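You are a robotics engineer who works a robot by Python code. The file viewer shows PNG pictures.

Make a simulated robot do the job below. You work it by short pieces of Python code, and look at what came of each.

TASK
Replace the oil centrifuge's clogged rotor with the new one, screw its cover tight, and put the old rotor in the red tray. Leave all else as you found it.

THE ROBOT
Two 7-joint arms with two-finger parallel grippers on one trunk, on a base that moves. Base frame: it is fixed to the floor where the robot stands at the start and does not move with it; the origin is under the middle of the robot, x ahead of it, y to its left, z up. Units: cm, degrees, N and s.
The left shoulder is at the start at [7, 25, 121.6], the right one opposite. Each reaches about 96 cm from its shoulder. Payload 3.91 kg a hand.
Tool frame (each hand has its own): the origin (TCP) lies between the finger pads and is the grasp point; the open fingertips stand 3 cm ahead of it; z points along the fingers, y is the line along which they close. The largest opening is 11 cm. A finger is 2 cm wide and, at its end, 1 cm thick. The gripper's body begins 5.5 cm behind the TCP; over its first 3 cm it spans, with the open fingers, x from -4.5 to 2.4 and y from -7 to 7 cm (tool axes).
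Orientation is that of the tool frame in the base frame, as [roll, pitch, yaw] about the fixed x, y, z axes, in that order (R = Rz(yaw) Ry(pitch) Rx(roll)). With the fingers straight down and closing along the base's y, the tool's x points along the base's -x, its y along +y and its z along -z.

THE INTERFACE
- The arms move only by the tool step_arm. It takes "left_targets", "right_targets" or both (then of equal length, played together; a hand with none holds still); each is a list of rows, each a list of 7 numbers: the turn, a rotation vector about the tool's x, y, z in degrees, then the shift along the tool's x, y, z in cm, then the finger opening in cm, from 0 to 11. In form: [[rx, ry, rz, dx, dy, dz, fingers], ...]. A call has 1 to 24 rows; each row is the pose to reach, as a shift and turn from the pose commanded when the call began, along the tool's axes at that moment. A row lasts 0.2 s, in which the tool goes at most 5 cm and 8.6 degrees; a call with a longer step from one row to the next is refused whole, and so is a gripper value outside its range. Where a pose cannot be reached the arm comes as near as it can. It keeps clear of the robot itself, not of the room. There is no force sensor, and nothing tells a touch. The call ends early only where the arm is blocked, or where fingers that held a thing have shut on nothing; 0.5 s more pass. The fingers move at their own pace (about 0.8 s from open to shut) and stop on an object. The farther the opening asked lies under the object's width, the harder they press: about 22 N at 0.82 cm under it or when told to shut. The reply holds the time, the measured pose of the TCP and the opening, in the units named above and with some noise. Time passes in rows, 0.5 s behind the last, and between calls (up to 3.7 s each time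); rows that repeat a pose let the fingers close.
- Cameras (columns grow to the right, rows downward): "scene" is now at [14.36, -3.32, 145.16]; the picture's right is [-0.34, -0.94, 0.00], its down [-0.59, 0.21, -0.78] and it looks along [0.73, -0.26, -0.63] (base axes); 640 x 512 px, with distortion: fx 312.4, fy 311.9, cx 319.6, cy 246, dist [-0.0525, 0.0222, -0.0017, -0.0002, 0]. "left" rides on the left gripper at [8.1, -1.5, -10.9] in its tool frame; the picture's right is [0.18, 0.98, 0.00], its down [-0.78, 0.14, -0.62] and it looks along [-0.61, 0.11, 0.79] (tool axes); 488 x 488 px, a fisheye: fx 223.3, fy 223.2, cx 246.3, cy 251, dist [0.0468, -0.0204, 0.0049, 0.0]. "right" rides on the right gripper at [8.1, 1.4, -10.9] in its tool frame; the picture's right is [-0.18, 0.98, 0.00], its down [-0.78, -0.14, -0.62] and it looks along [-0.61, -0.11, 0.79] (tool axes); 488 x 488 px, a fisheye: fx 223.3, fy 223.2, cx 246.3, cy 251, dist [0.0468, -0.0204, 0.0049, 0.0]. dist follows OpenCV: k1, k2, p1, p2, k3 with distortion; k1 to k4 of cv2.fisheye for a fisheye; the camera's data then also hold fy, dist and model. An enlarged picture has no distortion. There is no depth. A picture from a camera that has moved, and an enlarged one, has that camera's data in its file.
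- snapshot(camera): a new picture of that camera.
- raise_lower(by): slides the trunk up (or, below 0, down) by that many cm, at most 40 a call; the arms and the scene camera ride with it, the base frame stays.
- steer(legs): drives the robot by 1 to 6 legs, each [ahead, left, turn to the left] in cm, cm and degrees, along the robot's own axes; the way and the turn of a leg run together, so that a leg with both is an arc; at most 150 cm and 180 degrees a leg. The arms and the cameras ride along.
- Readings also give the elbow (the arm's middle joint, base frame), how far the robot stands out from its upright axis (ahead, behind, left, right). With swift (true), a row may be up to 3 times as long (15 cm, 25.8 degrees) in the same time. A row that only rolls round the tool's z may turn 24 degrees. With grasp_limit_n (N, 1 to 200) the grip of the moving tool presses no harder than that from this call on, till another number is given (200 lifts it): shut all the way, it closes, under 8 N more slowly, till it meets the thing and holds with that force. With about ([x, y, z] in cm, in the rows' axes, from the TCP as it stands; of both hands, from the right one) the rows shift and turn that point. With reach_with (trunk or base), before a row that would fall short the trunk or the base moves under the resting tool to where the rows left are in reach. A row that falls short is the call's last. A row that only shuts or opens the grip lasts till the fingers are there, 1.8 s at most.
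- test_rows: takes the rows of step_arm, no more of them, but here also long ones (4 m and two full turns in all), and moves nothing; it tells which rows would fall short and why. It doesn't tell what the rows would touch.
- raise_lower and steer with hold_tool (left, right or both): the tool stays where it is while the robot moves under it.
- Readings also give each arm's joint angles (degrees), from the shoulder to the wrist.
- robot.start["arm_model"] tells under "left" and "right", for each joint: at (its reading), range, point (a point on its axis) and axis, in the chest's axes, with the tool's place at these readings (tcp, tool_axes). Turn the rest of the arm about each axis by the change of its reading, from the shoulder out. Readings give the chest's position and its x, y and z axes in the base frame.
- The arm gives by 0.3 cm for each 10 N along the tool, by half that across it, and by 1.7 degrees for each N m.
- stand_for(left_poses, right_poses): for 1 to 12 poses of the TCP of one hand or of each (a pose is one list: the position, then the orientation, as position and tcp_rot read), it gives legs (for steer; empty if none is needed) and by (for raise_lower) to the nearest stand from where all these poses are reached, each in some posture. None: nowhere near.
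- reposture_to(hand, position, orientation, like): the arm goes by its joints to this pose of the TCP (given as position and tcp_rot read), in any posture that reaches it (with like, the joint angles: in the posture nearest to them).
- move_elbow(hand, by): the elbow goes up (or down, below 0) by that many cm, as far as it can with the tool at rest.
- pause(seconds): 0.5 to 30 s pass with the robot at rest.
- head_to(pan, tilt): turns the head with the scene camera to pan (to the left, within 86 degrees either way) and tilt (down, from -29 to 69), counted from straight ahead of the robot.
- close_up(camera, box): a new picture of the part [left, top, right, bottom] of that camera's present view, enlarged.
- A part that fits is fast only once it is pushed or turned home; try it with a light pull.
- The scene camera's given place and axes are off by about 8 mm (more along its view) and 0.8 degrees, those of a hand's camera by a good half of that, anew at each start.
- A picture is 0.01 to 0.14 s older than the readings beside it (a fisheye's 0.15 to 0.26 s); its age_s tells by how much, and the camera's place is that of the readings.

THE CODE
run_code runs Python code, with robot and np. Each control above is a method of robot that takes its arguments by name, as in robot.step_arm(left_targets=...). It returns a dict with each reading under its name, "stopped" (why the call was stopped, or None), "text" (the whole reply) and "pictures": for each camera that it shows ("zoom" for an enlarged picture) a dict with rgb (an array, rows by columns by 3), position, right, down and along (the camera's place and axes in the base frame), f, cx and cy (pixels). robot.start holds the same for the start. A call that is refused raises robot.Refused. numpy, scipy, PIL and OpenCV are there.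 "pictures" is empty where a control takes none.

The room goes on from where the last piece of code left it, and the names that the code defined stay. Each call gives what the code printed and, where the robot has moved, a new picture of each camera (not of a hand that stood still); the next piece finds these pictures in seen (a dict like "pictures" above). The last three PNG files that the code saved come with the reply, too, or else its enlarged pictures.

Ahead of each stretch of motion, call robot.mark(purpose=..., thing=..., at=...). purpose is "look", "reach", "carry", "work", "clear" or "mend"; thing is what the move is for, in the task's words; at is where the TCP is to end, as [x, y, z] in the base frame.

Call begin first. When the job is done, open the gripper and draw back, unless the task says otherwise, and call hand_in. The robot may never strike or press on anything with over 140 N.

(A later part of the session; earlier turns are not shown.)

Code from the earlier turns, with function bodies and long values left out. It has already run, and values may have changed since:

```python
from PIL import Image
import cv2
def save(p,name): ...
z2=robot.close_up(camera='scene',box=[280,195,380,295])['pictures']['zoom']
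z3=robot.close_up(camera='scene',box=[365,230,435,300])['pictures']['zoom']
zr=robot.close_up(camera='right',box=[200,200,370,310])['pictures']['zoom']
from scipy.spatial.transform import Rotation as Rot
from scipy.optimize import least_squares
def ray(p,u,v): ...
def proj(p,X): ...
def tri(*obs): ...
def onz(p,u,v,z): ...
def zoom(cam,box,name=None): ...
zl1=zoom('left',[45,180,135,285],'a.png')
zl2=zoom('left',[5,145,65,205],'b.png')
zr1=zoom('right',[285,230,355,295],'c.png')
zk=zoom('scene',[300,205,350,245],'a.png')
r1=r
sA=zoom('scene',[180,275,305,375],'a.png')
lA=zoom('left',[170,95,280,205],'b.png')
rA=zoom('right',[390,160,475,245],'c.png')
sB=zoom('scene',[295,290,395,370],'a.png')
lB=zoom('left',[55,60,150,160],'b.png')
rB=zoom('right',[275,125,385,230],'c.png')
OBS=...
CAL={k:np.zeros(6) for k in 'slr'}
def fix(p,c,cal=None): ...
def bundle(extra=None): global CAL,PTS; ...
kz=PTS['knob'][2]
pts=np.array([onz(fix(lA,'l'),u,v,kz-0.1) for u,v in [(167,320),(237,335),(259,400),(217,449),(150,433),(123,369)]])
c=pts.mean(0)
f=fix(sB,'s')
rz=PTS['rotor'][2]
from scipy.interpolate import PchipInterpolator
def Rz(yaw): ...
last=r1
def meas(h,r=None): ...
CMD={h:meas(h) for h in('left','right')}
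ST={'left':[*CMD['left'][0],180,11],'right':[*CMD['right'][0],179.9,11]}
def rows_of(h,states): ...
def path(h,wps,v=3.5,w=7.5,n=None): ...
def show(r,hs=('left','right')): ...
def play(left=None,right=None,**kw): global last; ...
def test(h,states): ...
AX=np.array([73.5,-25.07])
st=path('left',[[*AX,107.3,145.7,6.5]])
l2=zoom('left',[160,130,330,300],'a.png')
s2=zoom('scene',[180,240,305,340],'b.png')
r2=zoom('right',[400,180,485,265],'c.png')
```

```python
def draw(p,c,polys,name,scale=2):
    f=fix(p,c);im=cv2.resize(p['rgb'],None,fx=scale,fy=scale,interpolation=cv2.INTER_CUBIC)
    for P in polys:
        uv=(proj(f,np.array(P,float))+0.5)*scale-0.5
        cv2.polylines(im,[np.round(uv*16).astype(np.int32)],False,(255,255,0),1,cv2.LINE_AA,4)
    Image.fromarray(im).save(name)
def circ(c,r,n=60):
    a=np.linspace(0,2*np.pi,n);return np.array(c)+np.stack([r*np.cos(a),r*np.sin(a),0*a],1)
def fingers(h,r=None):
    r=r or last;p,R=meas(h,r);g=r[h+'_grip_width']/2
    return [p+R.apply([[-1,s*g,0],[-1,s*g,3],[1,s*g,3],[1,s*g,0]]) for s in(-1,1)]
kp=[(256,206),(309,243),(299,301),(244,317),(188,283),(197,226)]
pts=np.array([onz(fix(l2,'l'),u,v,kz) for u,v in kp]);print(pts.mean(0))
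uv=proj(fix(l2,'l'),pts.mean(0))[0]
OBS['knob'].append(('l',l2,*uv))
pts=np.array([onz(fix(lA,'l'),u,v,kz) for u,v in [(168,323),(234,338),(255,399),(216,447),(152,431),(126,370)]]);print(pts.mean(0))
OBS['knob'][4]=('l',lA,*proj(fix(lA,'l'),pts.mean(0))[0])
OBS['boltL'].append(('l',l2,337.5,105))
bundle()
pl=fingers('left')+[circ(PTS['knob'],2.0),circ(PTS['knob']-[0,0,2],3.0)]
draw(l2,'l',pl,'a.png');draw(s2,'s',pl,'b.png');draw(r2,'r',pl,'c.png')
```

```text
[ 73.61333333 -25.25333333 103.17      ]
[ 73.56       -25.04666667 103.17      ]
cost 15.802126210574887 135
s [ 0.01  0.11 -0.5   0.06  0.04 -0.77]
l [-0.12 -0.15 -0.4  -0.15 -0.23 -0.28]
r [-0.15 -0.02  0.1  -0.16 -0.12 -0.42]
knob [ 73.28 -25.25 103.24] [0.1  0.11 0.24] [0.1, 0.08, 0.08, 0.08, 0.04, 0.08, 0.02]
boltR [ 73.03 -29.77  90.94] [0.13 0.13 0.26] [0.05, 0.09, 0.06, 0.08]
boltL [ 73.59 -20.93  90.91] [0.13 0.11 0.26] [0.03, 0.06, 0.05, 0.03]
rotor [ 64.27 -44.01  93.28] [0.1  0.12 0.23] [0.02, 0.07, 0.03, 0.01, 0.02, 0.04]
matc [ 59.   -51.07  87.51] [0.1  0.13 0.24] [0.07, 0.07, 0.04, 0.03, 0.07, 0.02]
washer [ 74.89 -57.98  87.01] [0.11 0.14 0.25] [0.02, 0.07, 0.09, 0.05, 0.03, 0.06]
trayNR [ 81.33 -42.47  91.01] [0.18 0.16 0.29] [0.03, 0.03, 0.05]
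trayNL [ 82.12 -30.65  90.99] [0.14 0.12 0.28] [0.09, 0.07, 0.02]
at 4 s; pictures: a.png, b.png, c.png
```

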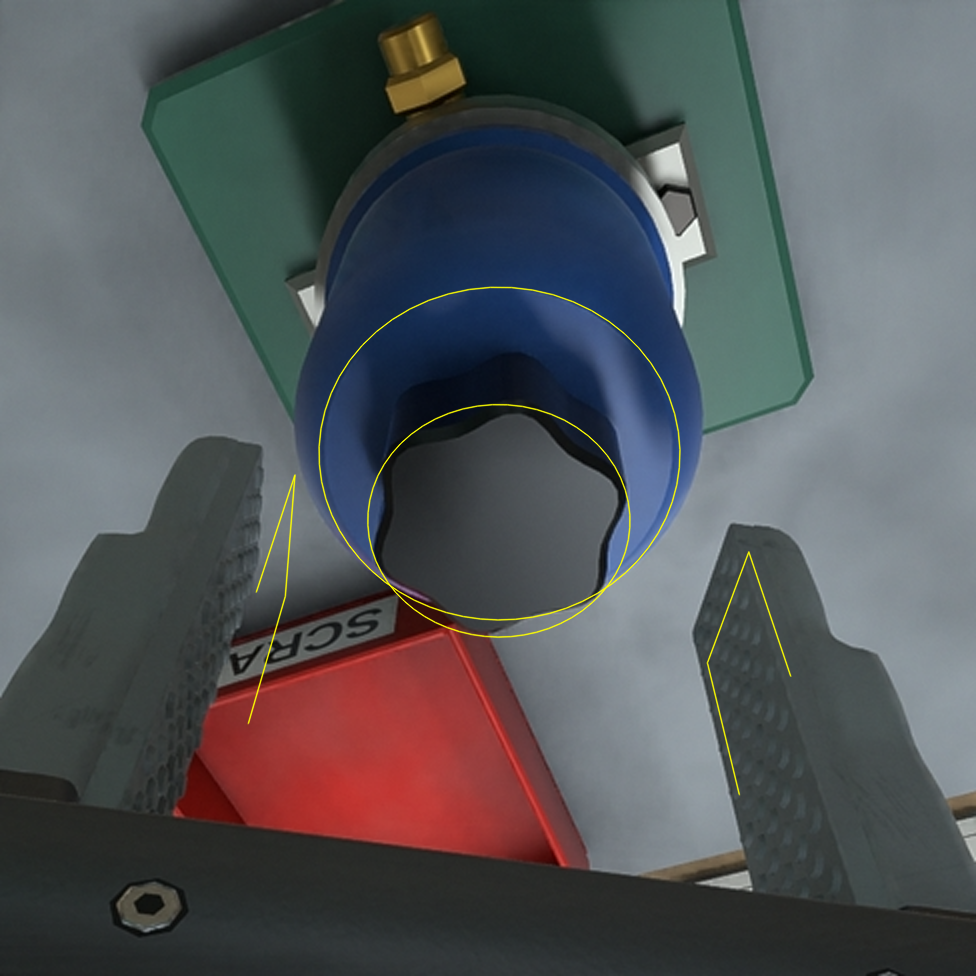

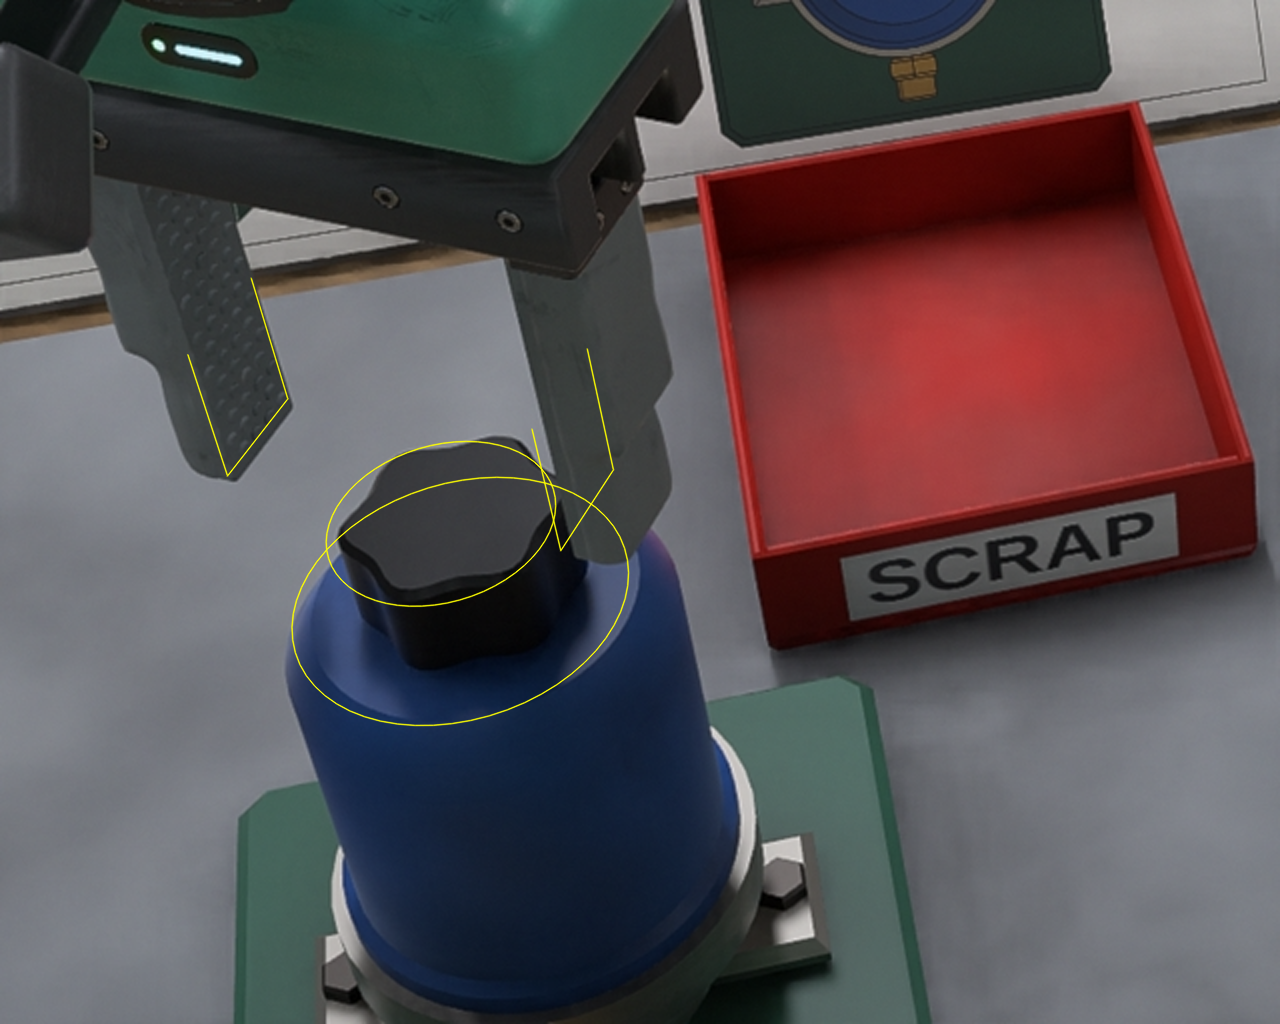

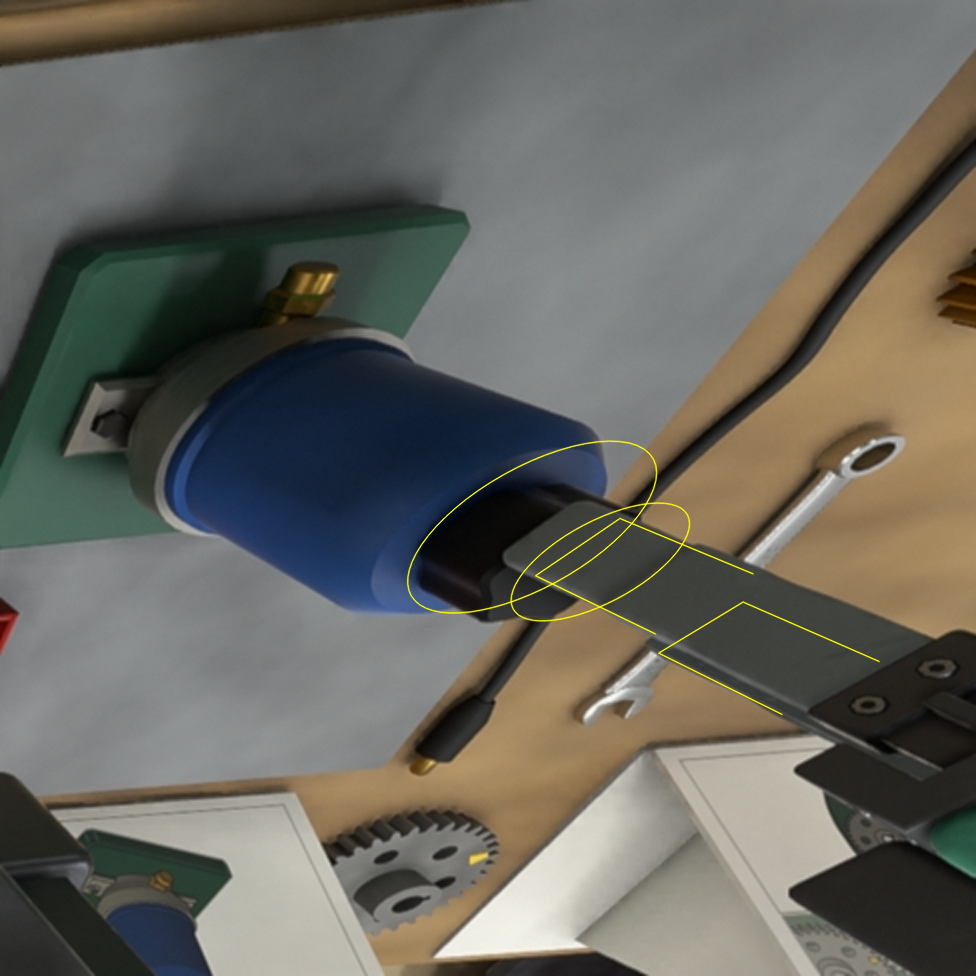

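```python
for z in (rA,rB,r2,sA,sB,s2,lA,lB,l2,seen['left']):print({k:v for k,v in z.items() if k in('position','along','f','cx','cy','age_s')})
print(last['text'])
for i in range(4):
    q=robot.snapshot(camera='right');print(q['text'][:300],q['pictures']['right']['position'],q['pictures']['right']['along'])
```

```text
{'position': array([ 51.1 , -62.93, 129.49]), 'along': array([ 0.6051, -0.1099, -0.7885]), 'f': 515.4, 'cx': -378.8, 'cy': 424.1, 'age_s': 0.25}
{'position': array([ 51.1 , -62.93, 129.49]), 'along': array([ 0.6051, -0.1099, -0.7885]), 'f': 735.3, 'cx': -95.2, 'cy': 543.6, 'age_s': 0.25}
{'position': array([ 51.31, -63.27, 129.36]), 'along': array([ 0.6031, -0.1085, -0.7903]), 'f': 497.2, 'cx': -399.8, 'cy': 351.2, 'age_s': 0.219}
{'position': array([ 31.13, -28.58, 145.18]), 'along': array([ 0.7337, -0.2641, -0.6261]), 'f': 1557.3, 'cx': 710.6, 'cy': -145.0, 'age_s': 0.109}
{'position': array([ 31.13, -28.58, 145.18]), 'along': array([ 0.7337, -0.2641, -0.6261]), 'f': 1959.4, 'cx': 158.3, 'cy': -277.1, 'age_s': 0.109}
{'position': array([ 31.28, -28.84, 145.1 ]), 'along': array([ 0.733 , -0.2631, -0.6273]), 'f': 1573.2, 'cx': 713.3, 'cy': 30.1, 'age_s': 0.078}
{'position': array([ 65.08, -22.09, 125.79]), 'along': array([ 0.6051,  0.1094, -0.7886]), 'f': 753.3, 'cx': 334.4, 'cy': 645.5, 'age_s': 0.218}
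{'position': array([ 65.08, -22.09, 125.79]), 'along': array([ 0.6051,  0.1094, -0.7886]), 'f': 288.9, 'cx': 619.4, 'cy': 619.4, 'age_s': 0.218}
{'position': array([ 66.01, -21.82, 118.06]), 'along': array([ 0.5633, -0.2513, -0.7871]), 'f': 556.4, 'cx': 247.9, 'cy': 352.9, 'age_s': 0.22}
{'position': array([ 66.01, -21.82, 118.06]), 'along': array([ 0.5633, -0.2513, -0.7871]), 'f': 223.3, 'cx': 246.3, 'cy': 251.0, 'age_s': 0.22}
time_s: 4.4
left_position: [73.48, -25.11, 107.33]
left_tcp_rot: [179.9, 0.1, 145.5]
left_grip_width: 6.5
left_joint angles: [91.2, 18.7, -84.1, 95.0, -88.6, 96.0, -137.8]
left_elbow: [62.74, 10.44, 122.54]
right_position: [59.3, -64.62, 118.48]
right_tcp_rot: [179.9, -0.1, 179.9]
right_grip_width: 11.02
right_joint angles: [-7.7, 119.0, 19.2, 121.8, -60.3, 83.1, -143.1]
right_elbow: [28.46, -85.16, 140.85]
left joints allow a turn about the tool's z of: [30.0, -310.0]
trunk travel left (down, up): [-65.1, 28.9]
robot x, y, heading: [17.26, -25.36, -0.2]
stands out: [61.7, 29.0, 42.5, 68.6]
chest position: [17.33, -25.64, 121.5]
chest axes: [[1.0, -0.0029, -0.0034], [0.0029, 1.0, 0.0013], [0.0034, -0.0013, 1.0]]
head pan, tilt: [-19.6, 38.6]
taken [ 51.31 -63.27 129.36] [ 0.6031 -0.1085 -0.7903]
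taken [ 51.31 -63.27 129.36] [ 0.6031 -0.1085 -0.7903]
taken [ 51.31 -63.27 129.36] [ 0.6031 -0.1085 -0.7903]
taken [ 51.31 -63.27 129.36] [ 0.6031 -0.1085 -0.7903]
at 4 s; pictures: none, as the robot has not moved
```

```python
sC=zoom('scene',[295,290,395,370],'a.png')
lC=zoom('left',[55,140,160,260],'b.png')
rC=zoom('right',[275,125,385,230],'c.png')
```

```text
at 4 s; pictures: a.png, b.png, c.png
```

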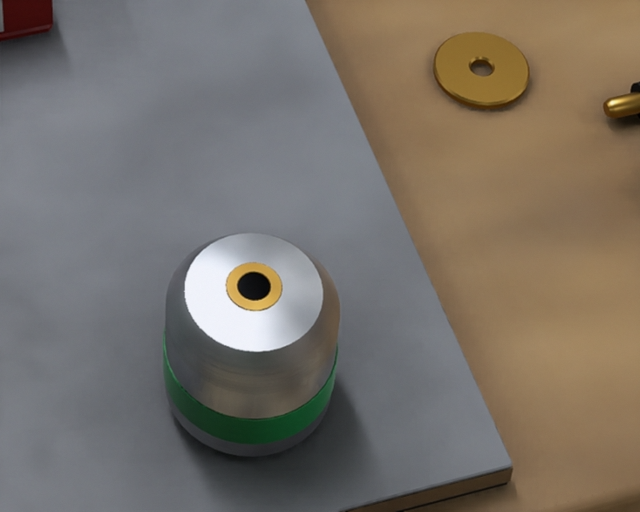

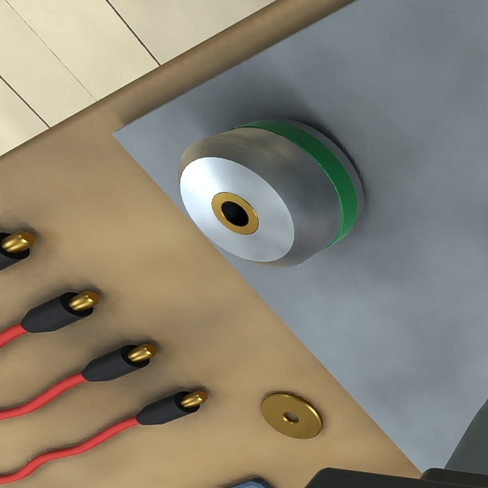

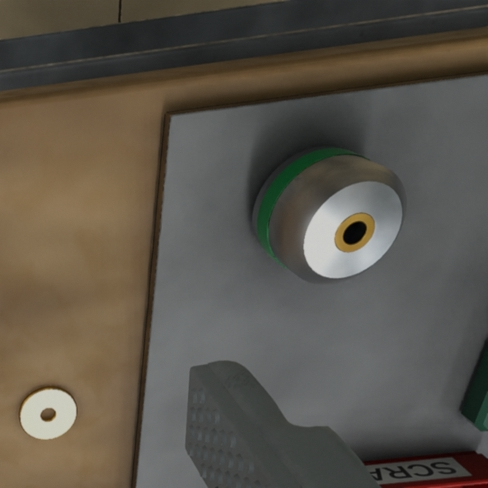

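```python
fl1=zoom('left',[165,185,225,245]);fl2=zoom('left',[270,200,330,260])
fr1=zoom('right',[145,210,205,270]);fr2=zoom('right',[310,185,370,245])
def gam(a,g=0.6): return (255*(a/255.)**g).astype(np.uint8)
Image.fromarray(gam(np.hstack([fl1['rgb'],fl2['rgb']]))).save('a.png')
Image.fromarray(gam(np.hstack([fr1['rgb'],fr2['rgb']]))).save('b.png')
s3=zoom('scene',[185,260,260,320]);Image.fromarray(gam(s3['rgb'])).save('c.png')
```

```text
at 4 s; pictures: a.png, b.png, c.png
```

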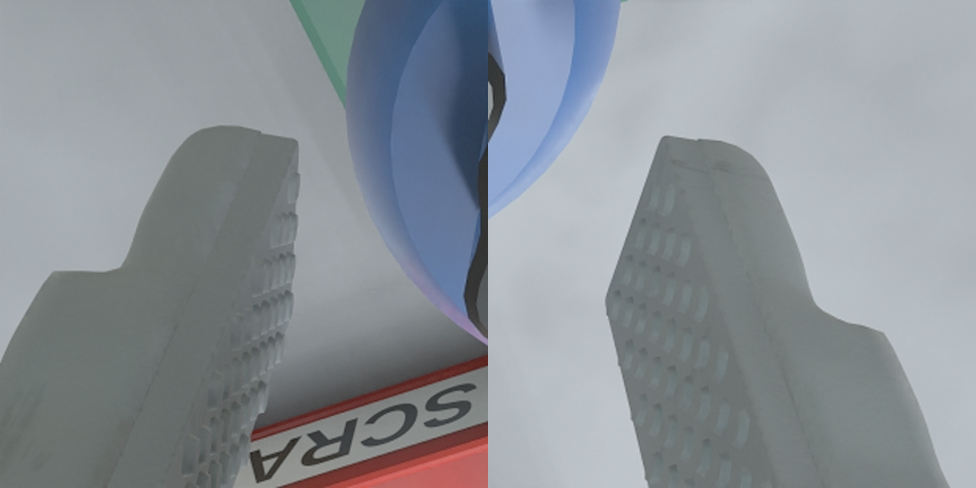

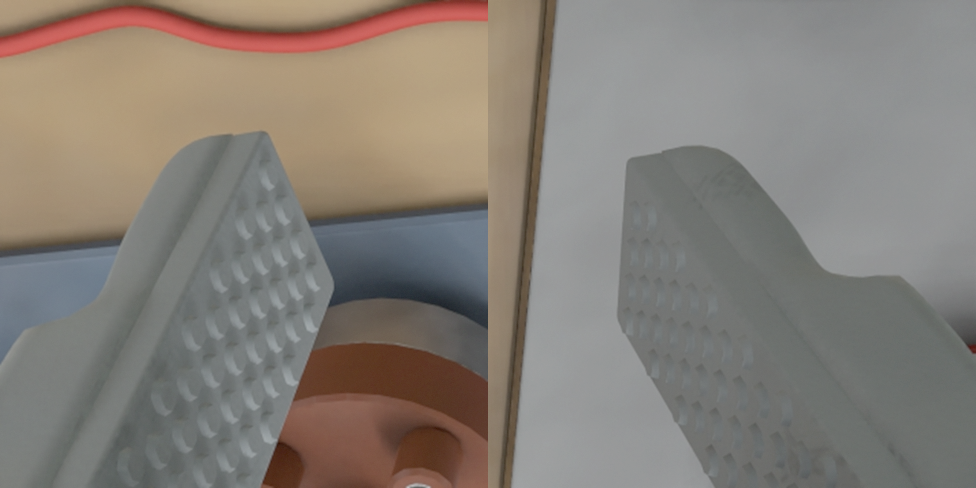

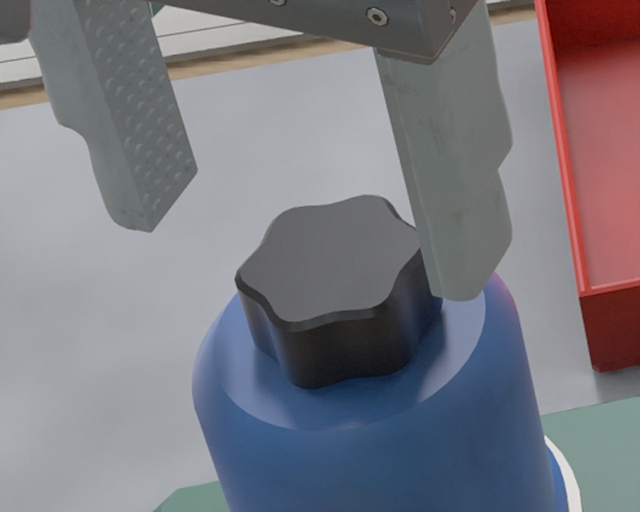

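```python
def centre(p,c,uvs,z):
    f=fix(p,c);P=[]
    for u,v in uvs:
        o,d=ray(f,u,v);P.append(o+d*(z-o[2])/d[2])
    return tuple(proj(f,np.mean(P,0))[0])
OBS={
'knob':[('s',z2,285,116),('s',zk,296,163),('l',zl1,133,357),('l',l2,*centre(l2,'l',kp,kz)),('s',s3,*centre(s3,'s',[(240,275),(288,210),(375,197),(420,240),(380,305),(288,321)],kz))],
'boltR':[('s',z2,364,300),('r',zr1,147,302),('s',s2,392,439),('r',r2,57,213)],
'boltL':[('s',z2,201,327),('l',zl1,388,237),('l',l2,337.5,105)],
'rotor':[('s',z3,339,190),('r',zr,116,254),('l',zl2,142,435),('s',sC,254,286),('l',lC,234.5,213),('r',rC,354.5,232.5)],
'matc':[('s',z3,558,363),('r',zr,25,174),('l',zl2,100,365),('s',sC,512,466),('l',lC,113,133),('r',rC,171,115)],
'washer':[('s',z3,471,79),('r',zr,3,309),('l',zl2,143,480),('s',sC,481.5,66.5),('l',lC,290.5,417),('r',rC,48,414.5)],
'trayNR':[('s',z2,511,168),('l',zl1,59,289),('s',s2,627,231)],
'trayNL':[('s',s2,378,278),('l',l2,227,311)],
}
FING=[]
def addf(c,p,u,v,h,sx,sy,r=None):
    r=r or last;P,R=meas(h,r);FING.append((c,p,u,v,P+R.apply([sx*0.98,sy*r[h+'_grip_width']/2,3])))
addf('l',fl1,298,139,'left',1,-1);addf('l',fl2,664-488,135,'left',1,1);addf('l',fl2,605-488,305,'left',-1,1)
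addf('r',fr1,265,130,'right',1,-1);addf('r',fr1,335,287,'right',-1,-1);addf('r',fr2,627-488,158,'right',1,1);addf('r',fr2,617-488,319,'right',-1,1)
addf('s',s3,150,233,'left',1,1);addf('s',s3,198,171,'left',-1,1)
def fres(cal,P):
    out=[]
    for c,p,u,v,X in FING:
        o,d=ray(fix(p,c,cal),u,v);w=X-o;out+=list((w-d*(w@d))/(0.08 if c=='s' else 0.04))
    return out
bundle(fres);print(np.round(np.linalg.norm(np.reshape(fres(CAL,PTS),(-1,3)),axis=1),1))
pl=fingers('left')+[circ(PTS['knob'],2.0),circ(PTS['knob']-[0,0,2],2.9)]
draw(l2,'l',pl,'a.png');draw(s3,'s',pl,'b.png',1.5);draw(r2,'r',pl,'c.png')
```

```text
cost 15.031937107536894 150
s [ 0.13 -0.04 -0.52 -0.08 -0.18 -0.5 ]
l [ 0.16  0.16  0.01 -0.31 -0.21  0.  ]
r [-0.39 -0.2   0.08 -0.33  0.1   0.01]
knob [ 74.06 -25.31 102.76] [0.08 0.05 0.12] [0.03, 0.02, 0.1, 0.06, 0.03]
boltR [ 73.65 -29.77  90.41] [0.1  0.07 0.13] [0.1, 0.02, 0.02, 0.09]
boltL [ 74.42 -20.87  90.19] [0.09 0.06 0.14] [0.05, 0.05, 0.04]
rotor [ 64.82 -44.21  92.54] [0.06 0.06 0.09] [0.03, 0.05, 0.03, 0.01, 0.02, 0.03]
matc [ 59.41 -51.3   86.68] [0.06 0.07 0.1 ] [0.02, 0.04, 0.04, 0.03, 0.05, 0.06]
washer [ 75.54 -58.38  86.13] [0.08 0.08 0.12] [0.03, 0.06, 0.12, 0.06, 0.03, 0.02]
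trayNR [ 82.06 -42.62  90.35] [0.16 0.12 0.18] [0.02, 0.05, 0.02]
trayNL [ 82.91 -30.72  90.24] [0.21 0.09 0.31] [0.08, 0.08]
[1.  0.4 0.1 0.8 0.6 0.3 0.9 0.5 0.8]
at 4 s; pictures: a.png, b.png, c.png
```

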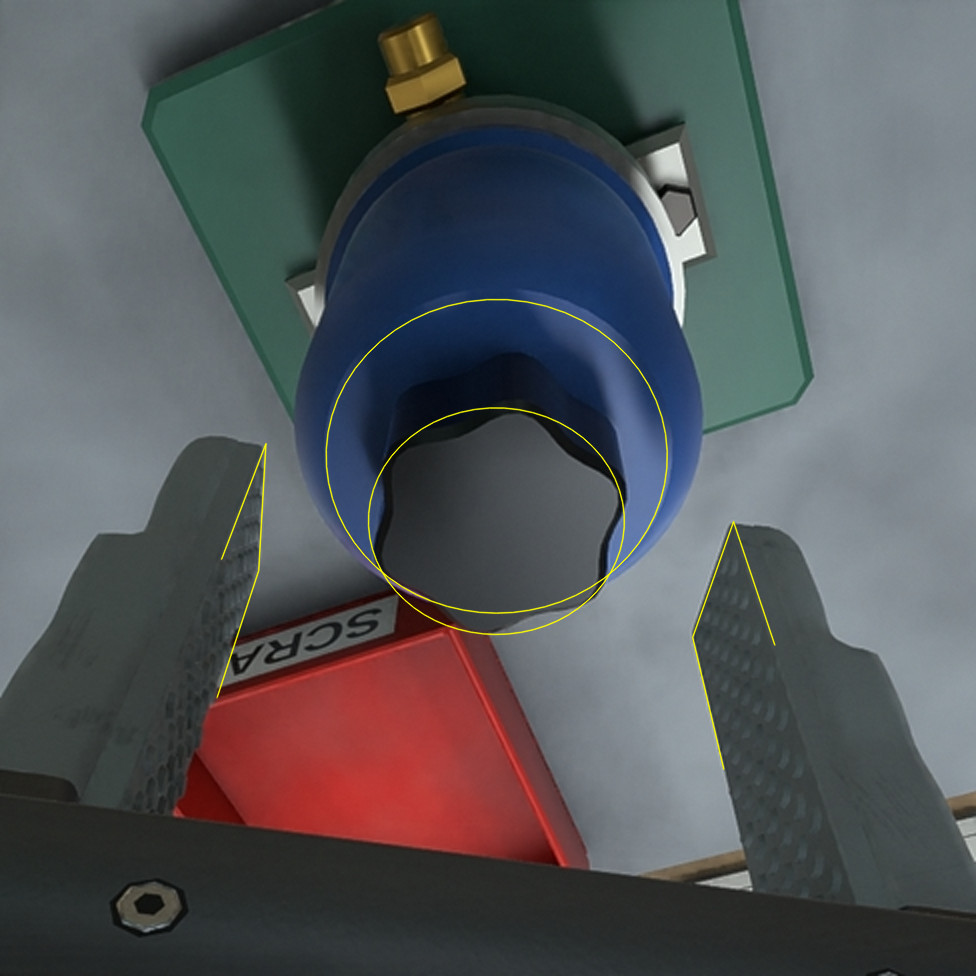

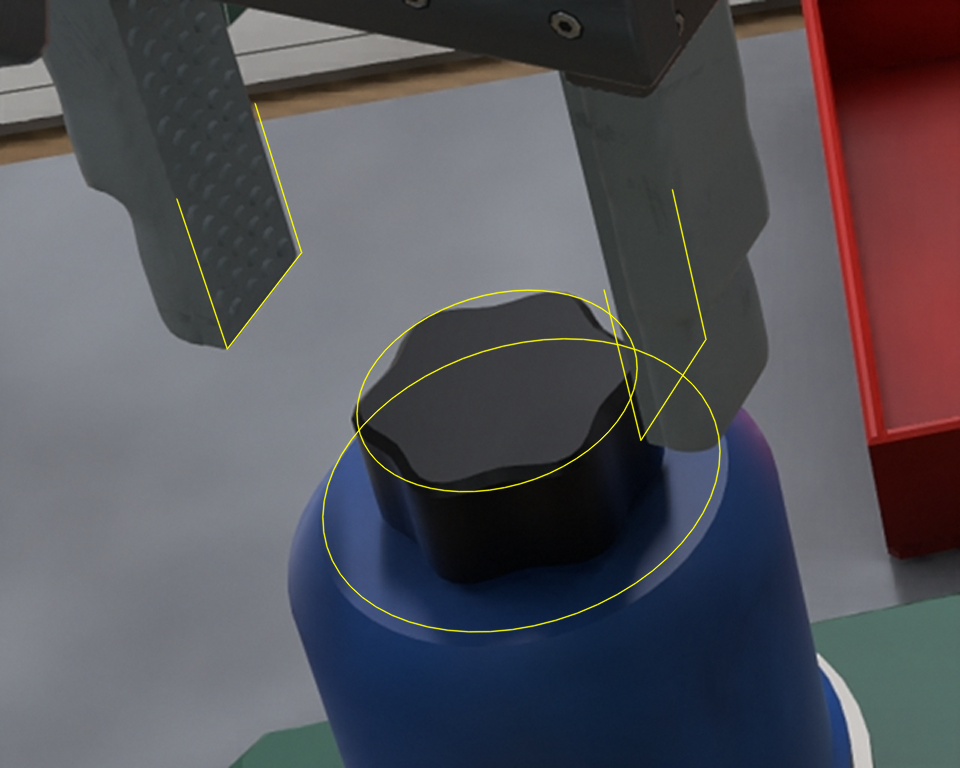

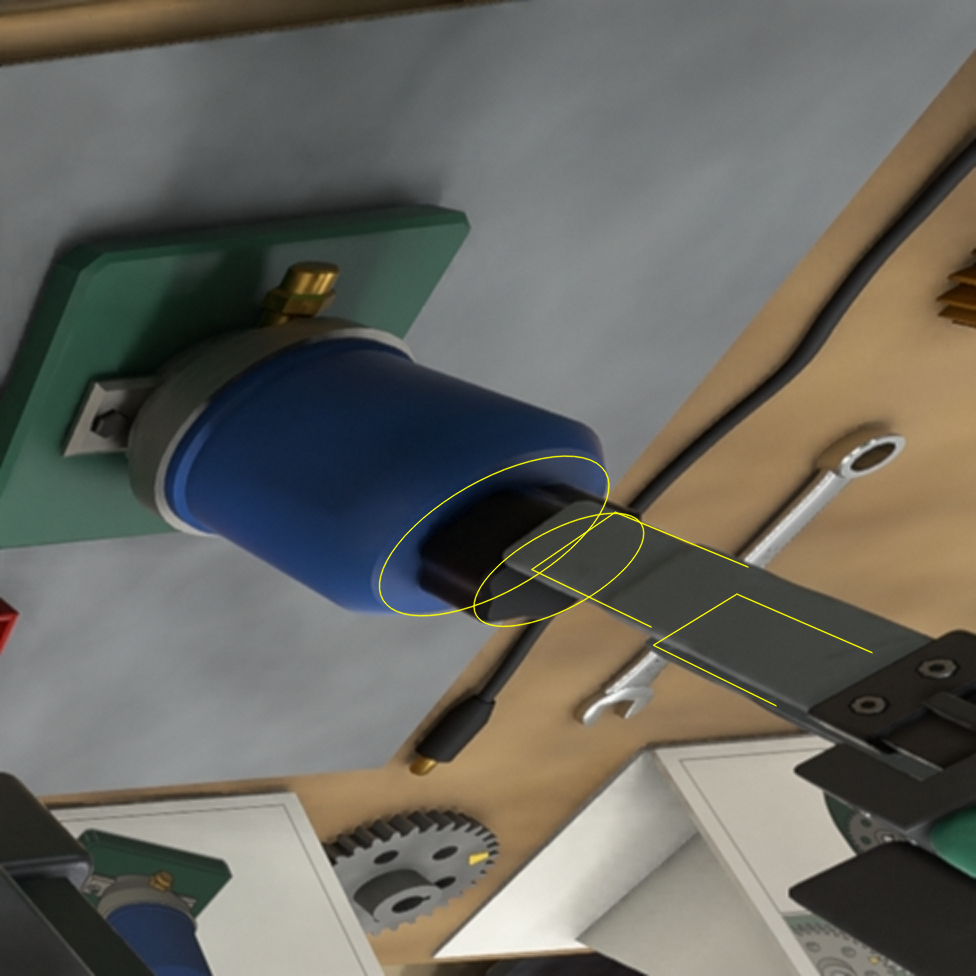

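```python
AX=np.array([74.04,-25.31])
robot.mark(purpose='reach',thing="oil centrifuge's cover",at=[*AX,104.0])
st=path('left',[[*AX,104.0,145.7,6.0]],n=4)
st+= [[*AX,104.0,145.7,0]]
r=play(left=st)
l3=zoom('left',[160,130,330,300],'a.png')
s4=zoom('scene',[180,275,305,375],'b.png')
r4=zoom('right',[390,160,475,245],'c.png')
```

```text
t 6.1 stopped None
  left [74.05, -25.44, 104.05] [179.9, -0.3, 145.8] grip 3.55 j [88.8, 18.2, -85.9, 93.9, -91.0, 93.9, -138.4] cmd [ 74.04 -25.31 104.   145.7    0.  ]
at 6 s; pictures: scene, left, a.png, b.png, c.png
```

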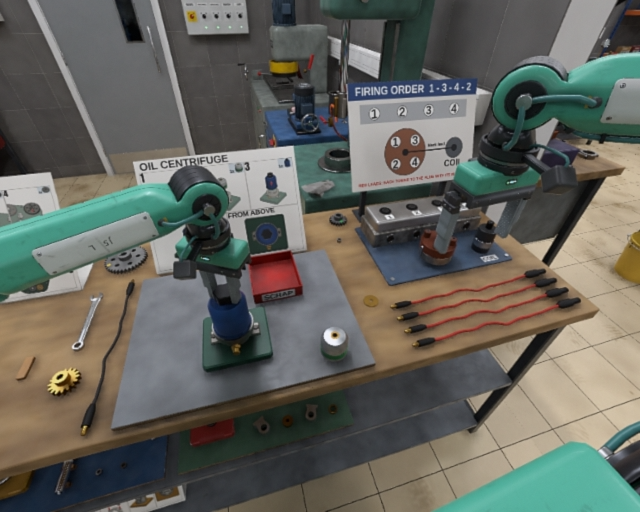

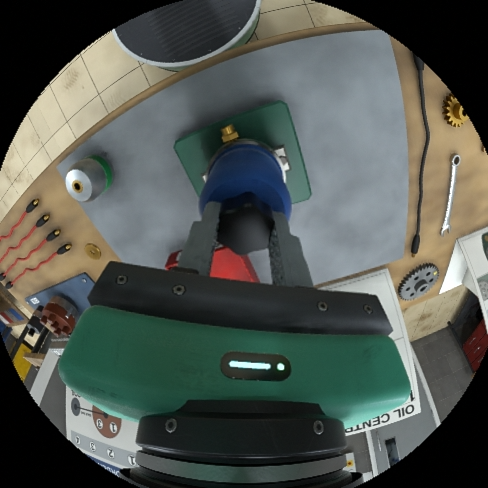

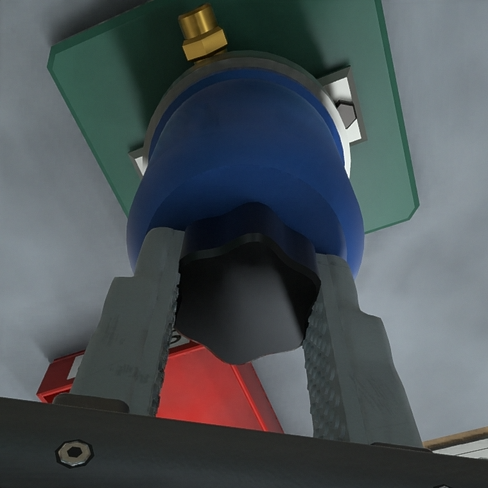

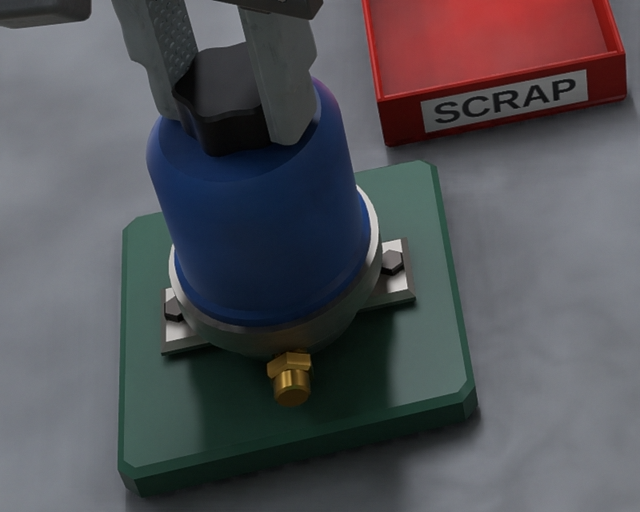

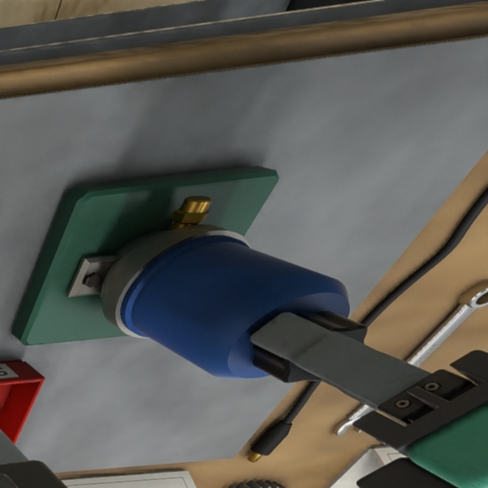

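```python
AX=np.array([74.02,-25.38])
robot.mark(purpose='work',thing="oil centrifuge's cover (unscrew)",at=[*AX,104.0])
r=play(left=[[*AX,104.02,145.7+a,0] for a in (4,10,17,24)])
l4=zoom('left',[160,130,330,300],'a.png')
s5=zoom('scene',[180,275,305,375],'b.png')
```

```text
t 7.3 stopped None
  left [74.06, -25.43, 104.06] [179.9, -0.2, 169.5] grip 3.55 j [88.6, 18.1, -85.6, 93.8, -91.1, 94.2, -114.7] cmd [ 74.02 -25.38 104.02 169.7    0.  ]
at 7 s; pictures: scene, left, a.png, b.png
```

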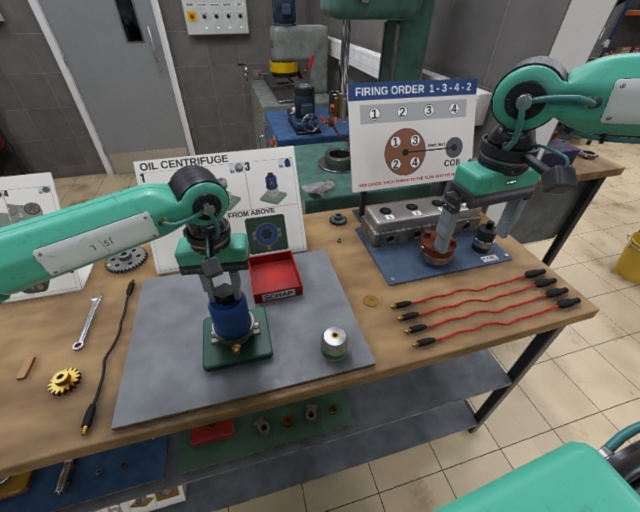

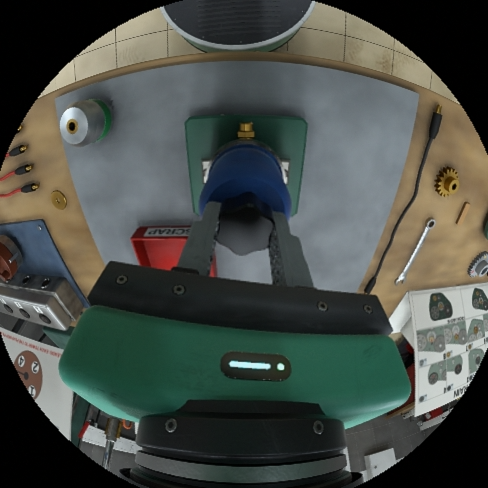

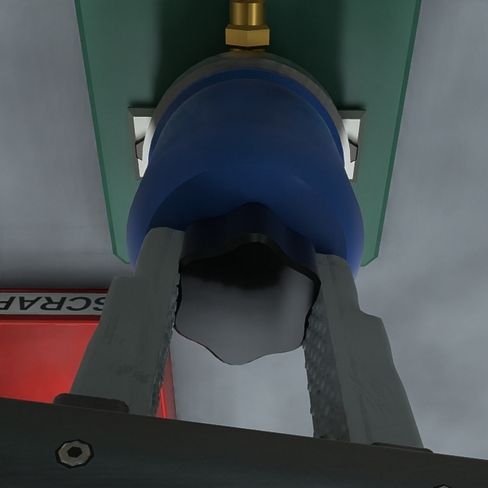

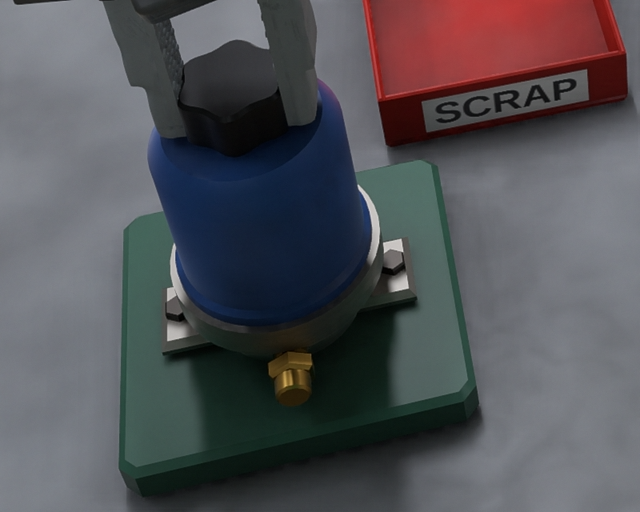

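```python
def turn(h,dyaw,dz=0,g=None,w=22):
    s=np.array(ST[h],float);n=int(np.ceil(abs(dyaw)/w))+1
    inc=np.ones(n);inc[0]=inc[-1]=0.5;u=np.cumsum(inc)/inc.sum()
    return [[s[0],s[1],s[2]+dz*k,s[3]+dyaw*k,s[4] if g is None else g] for k in u]
st=turn('left',276,0.2)
test('left',st)
try: r=play(left=st)
except robot.Refused as e:
    print('refused',e)
    r=play(left=turn('left',276))
l5=zoom('left',[160,130,330,300],'a.png')
s6=zoom('scene',[180,275,305,375],'b.png')
r6=zoom('right',[390,160,475,245],'c.png')
```

```text
left hand would fall short: row 9, 10, 11, 12, 13, 14 (row 9: joint 7 at its end (1 is at the shoulder); short by 0.0 cm and 123.0 degrees; another posture of the arm reaches the last pose; with reach_with the robot looks for a place from which the rows are in reach)
t 10.4 stopped None
  left [73.96, -25.4, 104.2] [180.0, 0.0, 85.7] grip 3.55 j [88.2, 18.1, -84.3, 94.1, -91.7, 95.1, 161.6] cmd [ 74.02 -25.38 104.22 445.7    0.  ]
at 10 s; pictures: scene, left, a.png, b.png, c.png
```

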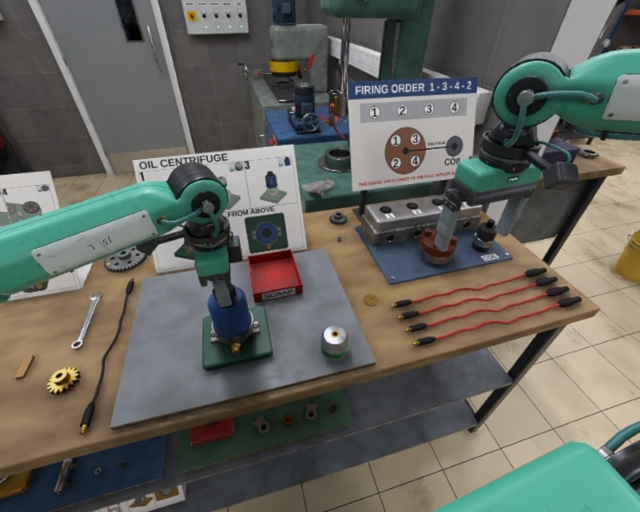

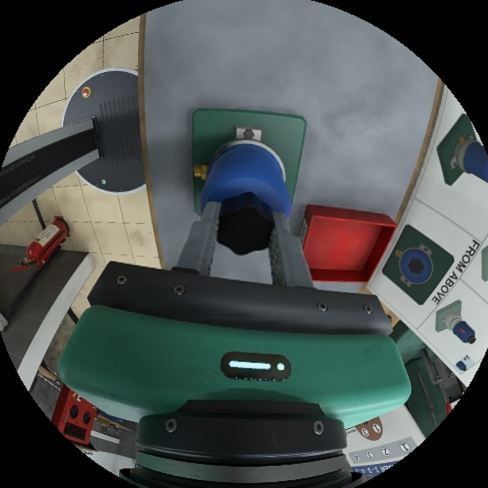

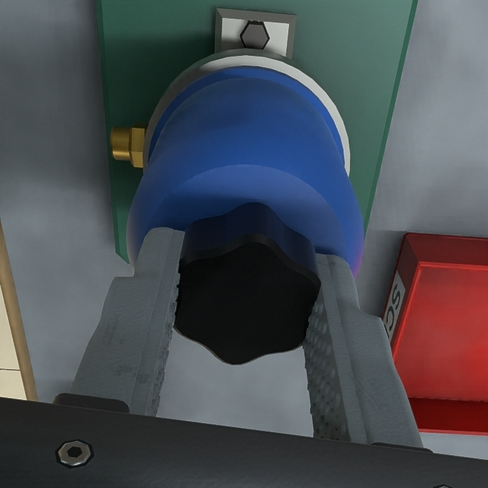

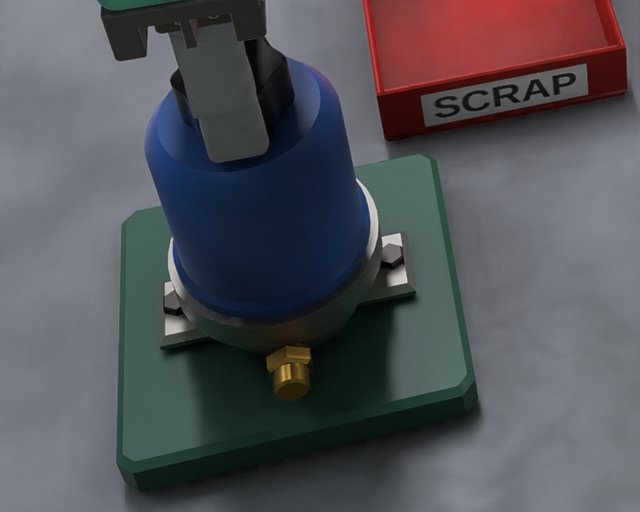

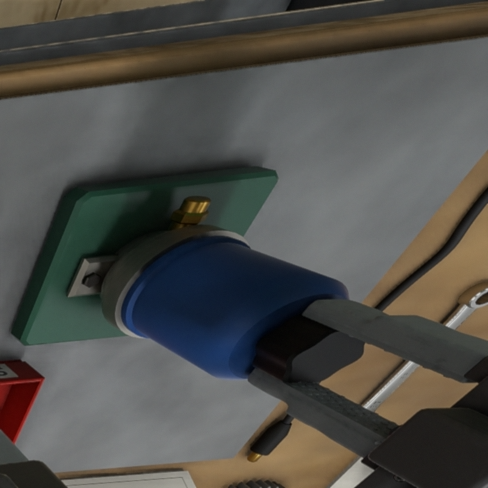

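```python
rimS0=zoom('scene',[205,312,260,356]);rimR0=zoom('right',[410,180,450,220])
robot.mark(purpose='work',thing="oil centrifuge's cover (light pull)",at=[*AX,104.6])
r=play(left=[[*AX,z,445.7,0] for z in (104.4,104.6)])
rimS1=zoom('scene',[205,312,260,356]);rimR1=zoom('right',[410,180,450,220])
Image.fromarray(np.hstack([rimS0['rgb'],rimS1['rgb']])).save('a.png')
Image.fromarray(np.hstack([rimR0['rgb'],rimR1['rgb']])).save('b.png')
l6=zoom('left',[160,130,330,300]);Image.fromarray(np.hstack([l5['rgb'],l6['rgb']])).save('c.png')
print(r['text'])
```

```text
t 10.9 stopped None
  left [73.96, -25.4, 104.2] [180.0, 0.0, 85.7] grip 3.55 j [88.2, 18.2, -84.3, 94.2, -91.6, 95.1, 161.7] cmd [ 74.02 -25.38 104.6  445.7    0.  ]
time_s: 10.9
left_position: [73.96, -25.4, 104.2]
left_tcp_rot: [180.0, 0.0, 85.7]
left_grip_width: 3.55
left_joint angles: [88.2, 18.2, -84.3, 94.2, -91.6, 95.1, 161.7]
left_elbow: [62.79, 9.97, 120.02]
right_position: [59.35, -64.61, 118.47]
right_tcp_rot: [179.9, -0.1, 179.9]
right_grip_width: 11.02
right_joint angles: [-7.4, 119.1, 19.4, 121.5, -59.9, 83.6, -143.3]
right_elbow: [28.22, -85.25, 141.01]
left joints allow a turn about the tool's z of: [330.0, -10.0]
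trunk travel left (down, up): [-64.6, 29.4]
robot x, y, heading: [17.26, -25.36, -0.2]
stands out: [62.8, 29.0, 42.2, 68.5]
chest position: [17.38, -25.55, 120.95]
chest axes: [[1.0, -0.0028, -0.0038], [0.0028, 1.0, 0.0009], [0.0038, -0.0009, 1.0]]
head pan, tilt: [-19.6, 38.6]
at 11 s; pictures: scene, a.png, b.png, c.png
```

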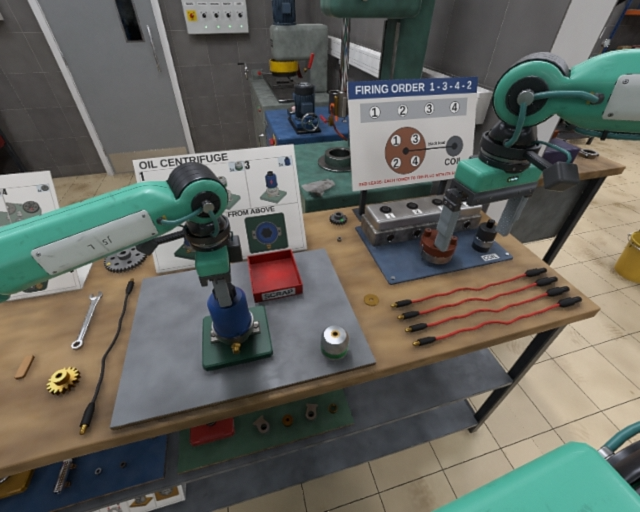

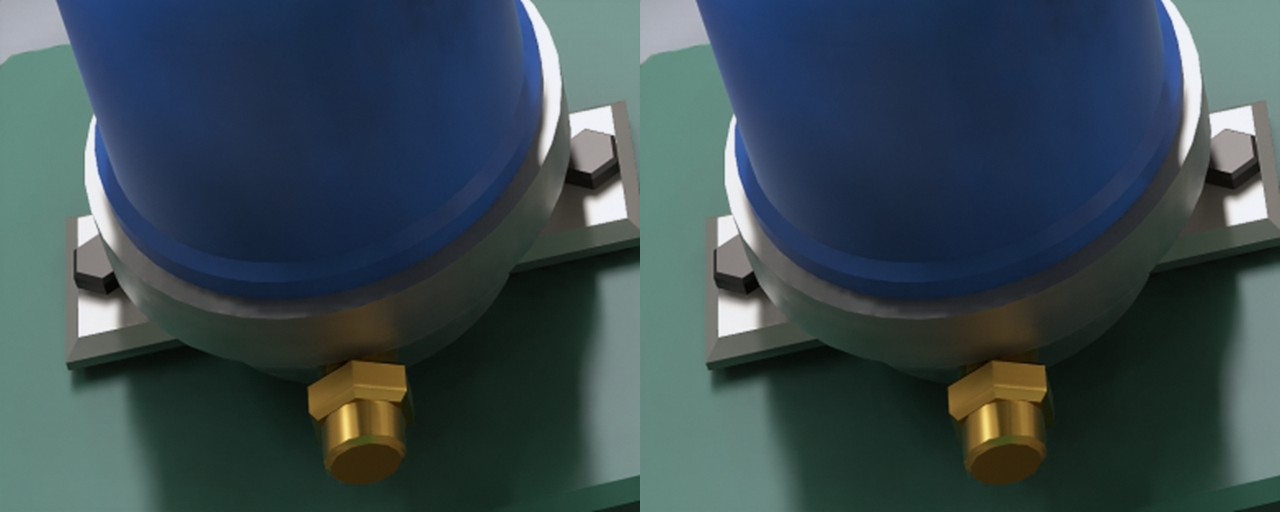

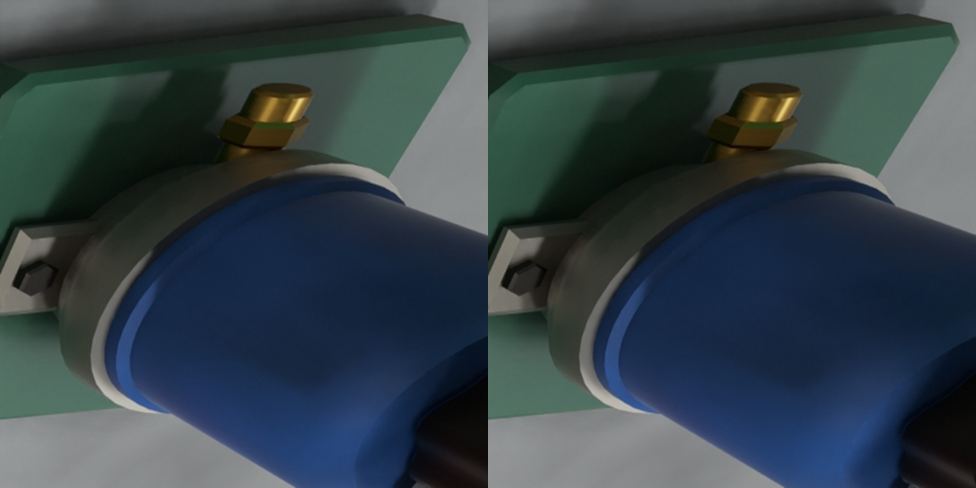

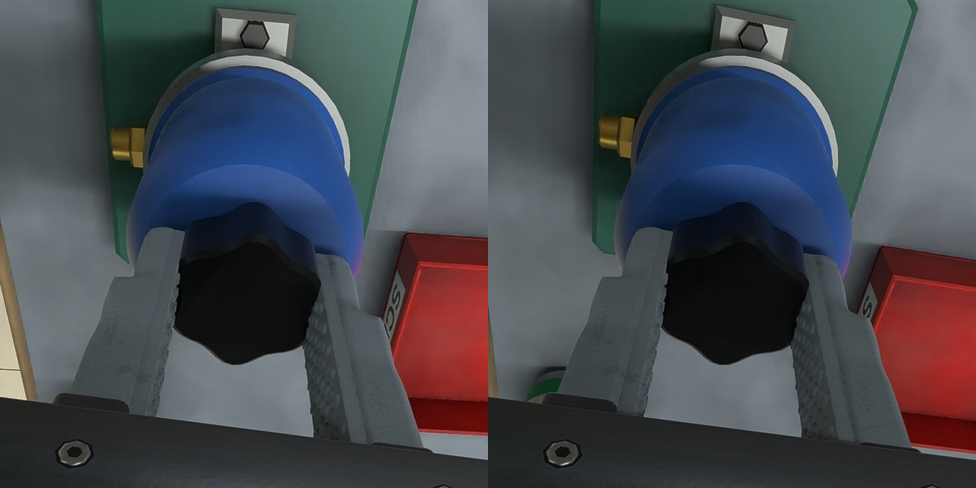

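```python
q=robot.snapshot(camera='left');print(q.keys(),q['text'])
print(q['pictures']['left']['position'],l6['position'],l5['position'])
l7=zoom('left',[160,130,330,300]);rimS2=zoom('scene',[205,312,260,356])
Image.fromarray(np.hstack([l6['rgb'],l7['rgb']])).save('c.png')
Image.fromarray(np.hstack([rimS1['rgb'],rimS2['rgb']])).save('a.png')
```

```text
dict_keys(['stopped', 'text', 'taken', 'pictures']) taken
[ 73.22 -17.33 115.  ] [ 73.22 -17.33 115.  ] [ 73.21 -17.32 115.  ]
at 11 s; pictures: c.png, a.png
```

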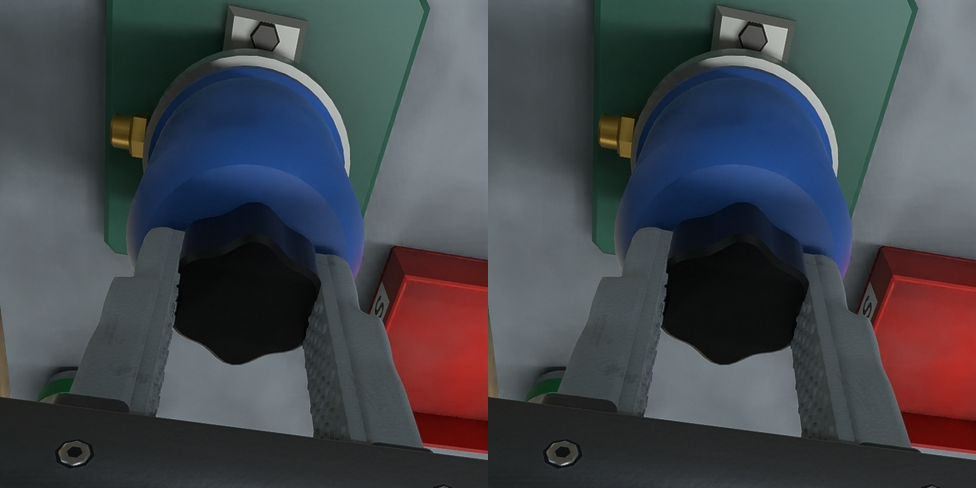

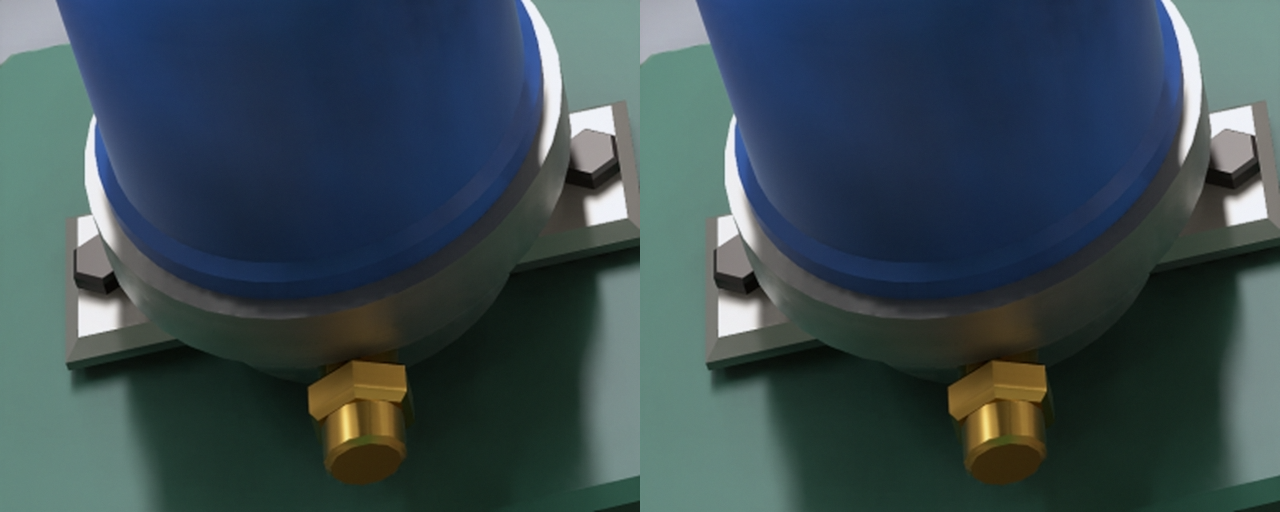

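```python
def settle(t=0.5,hs=('left','right')):
    global last
    last=robot.pause(seconds=t);show(last,hs);return last
settle()
rimS2=zoom('scene',[205,312,260,356])
Image.fromarray(np.hstack([rimS1['rgb'],rimS2['rgb']])).save('a.png')
```

```text
t 11.4 stopped None
  left [73.96, -25.4, 104.2] [180.0, -0.1, 85.7] grip 3.55 j [88.2, 18.2, -84.3, 94.2, -91.7, 95.1, 161.7] cmd [ 74.02 -25.38 104.6  445.7    0.  ]
  right [59.33, -64.61, 118.49] [179.9, -0.1, 179.9] grip 11.02 j [-7.4, 119.1, 19.4, 121.5, -59.9, 83.6, -143.3] cmd [ 59.14 -64.44 118.58 179.9   11.  ]
at 11 s; pictures: scene, a.png
```

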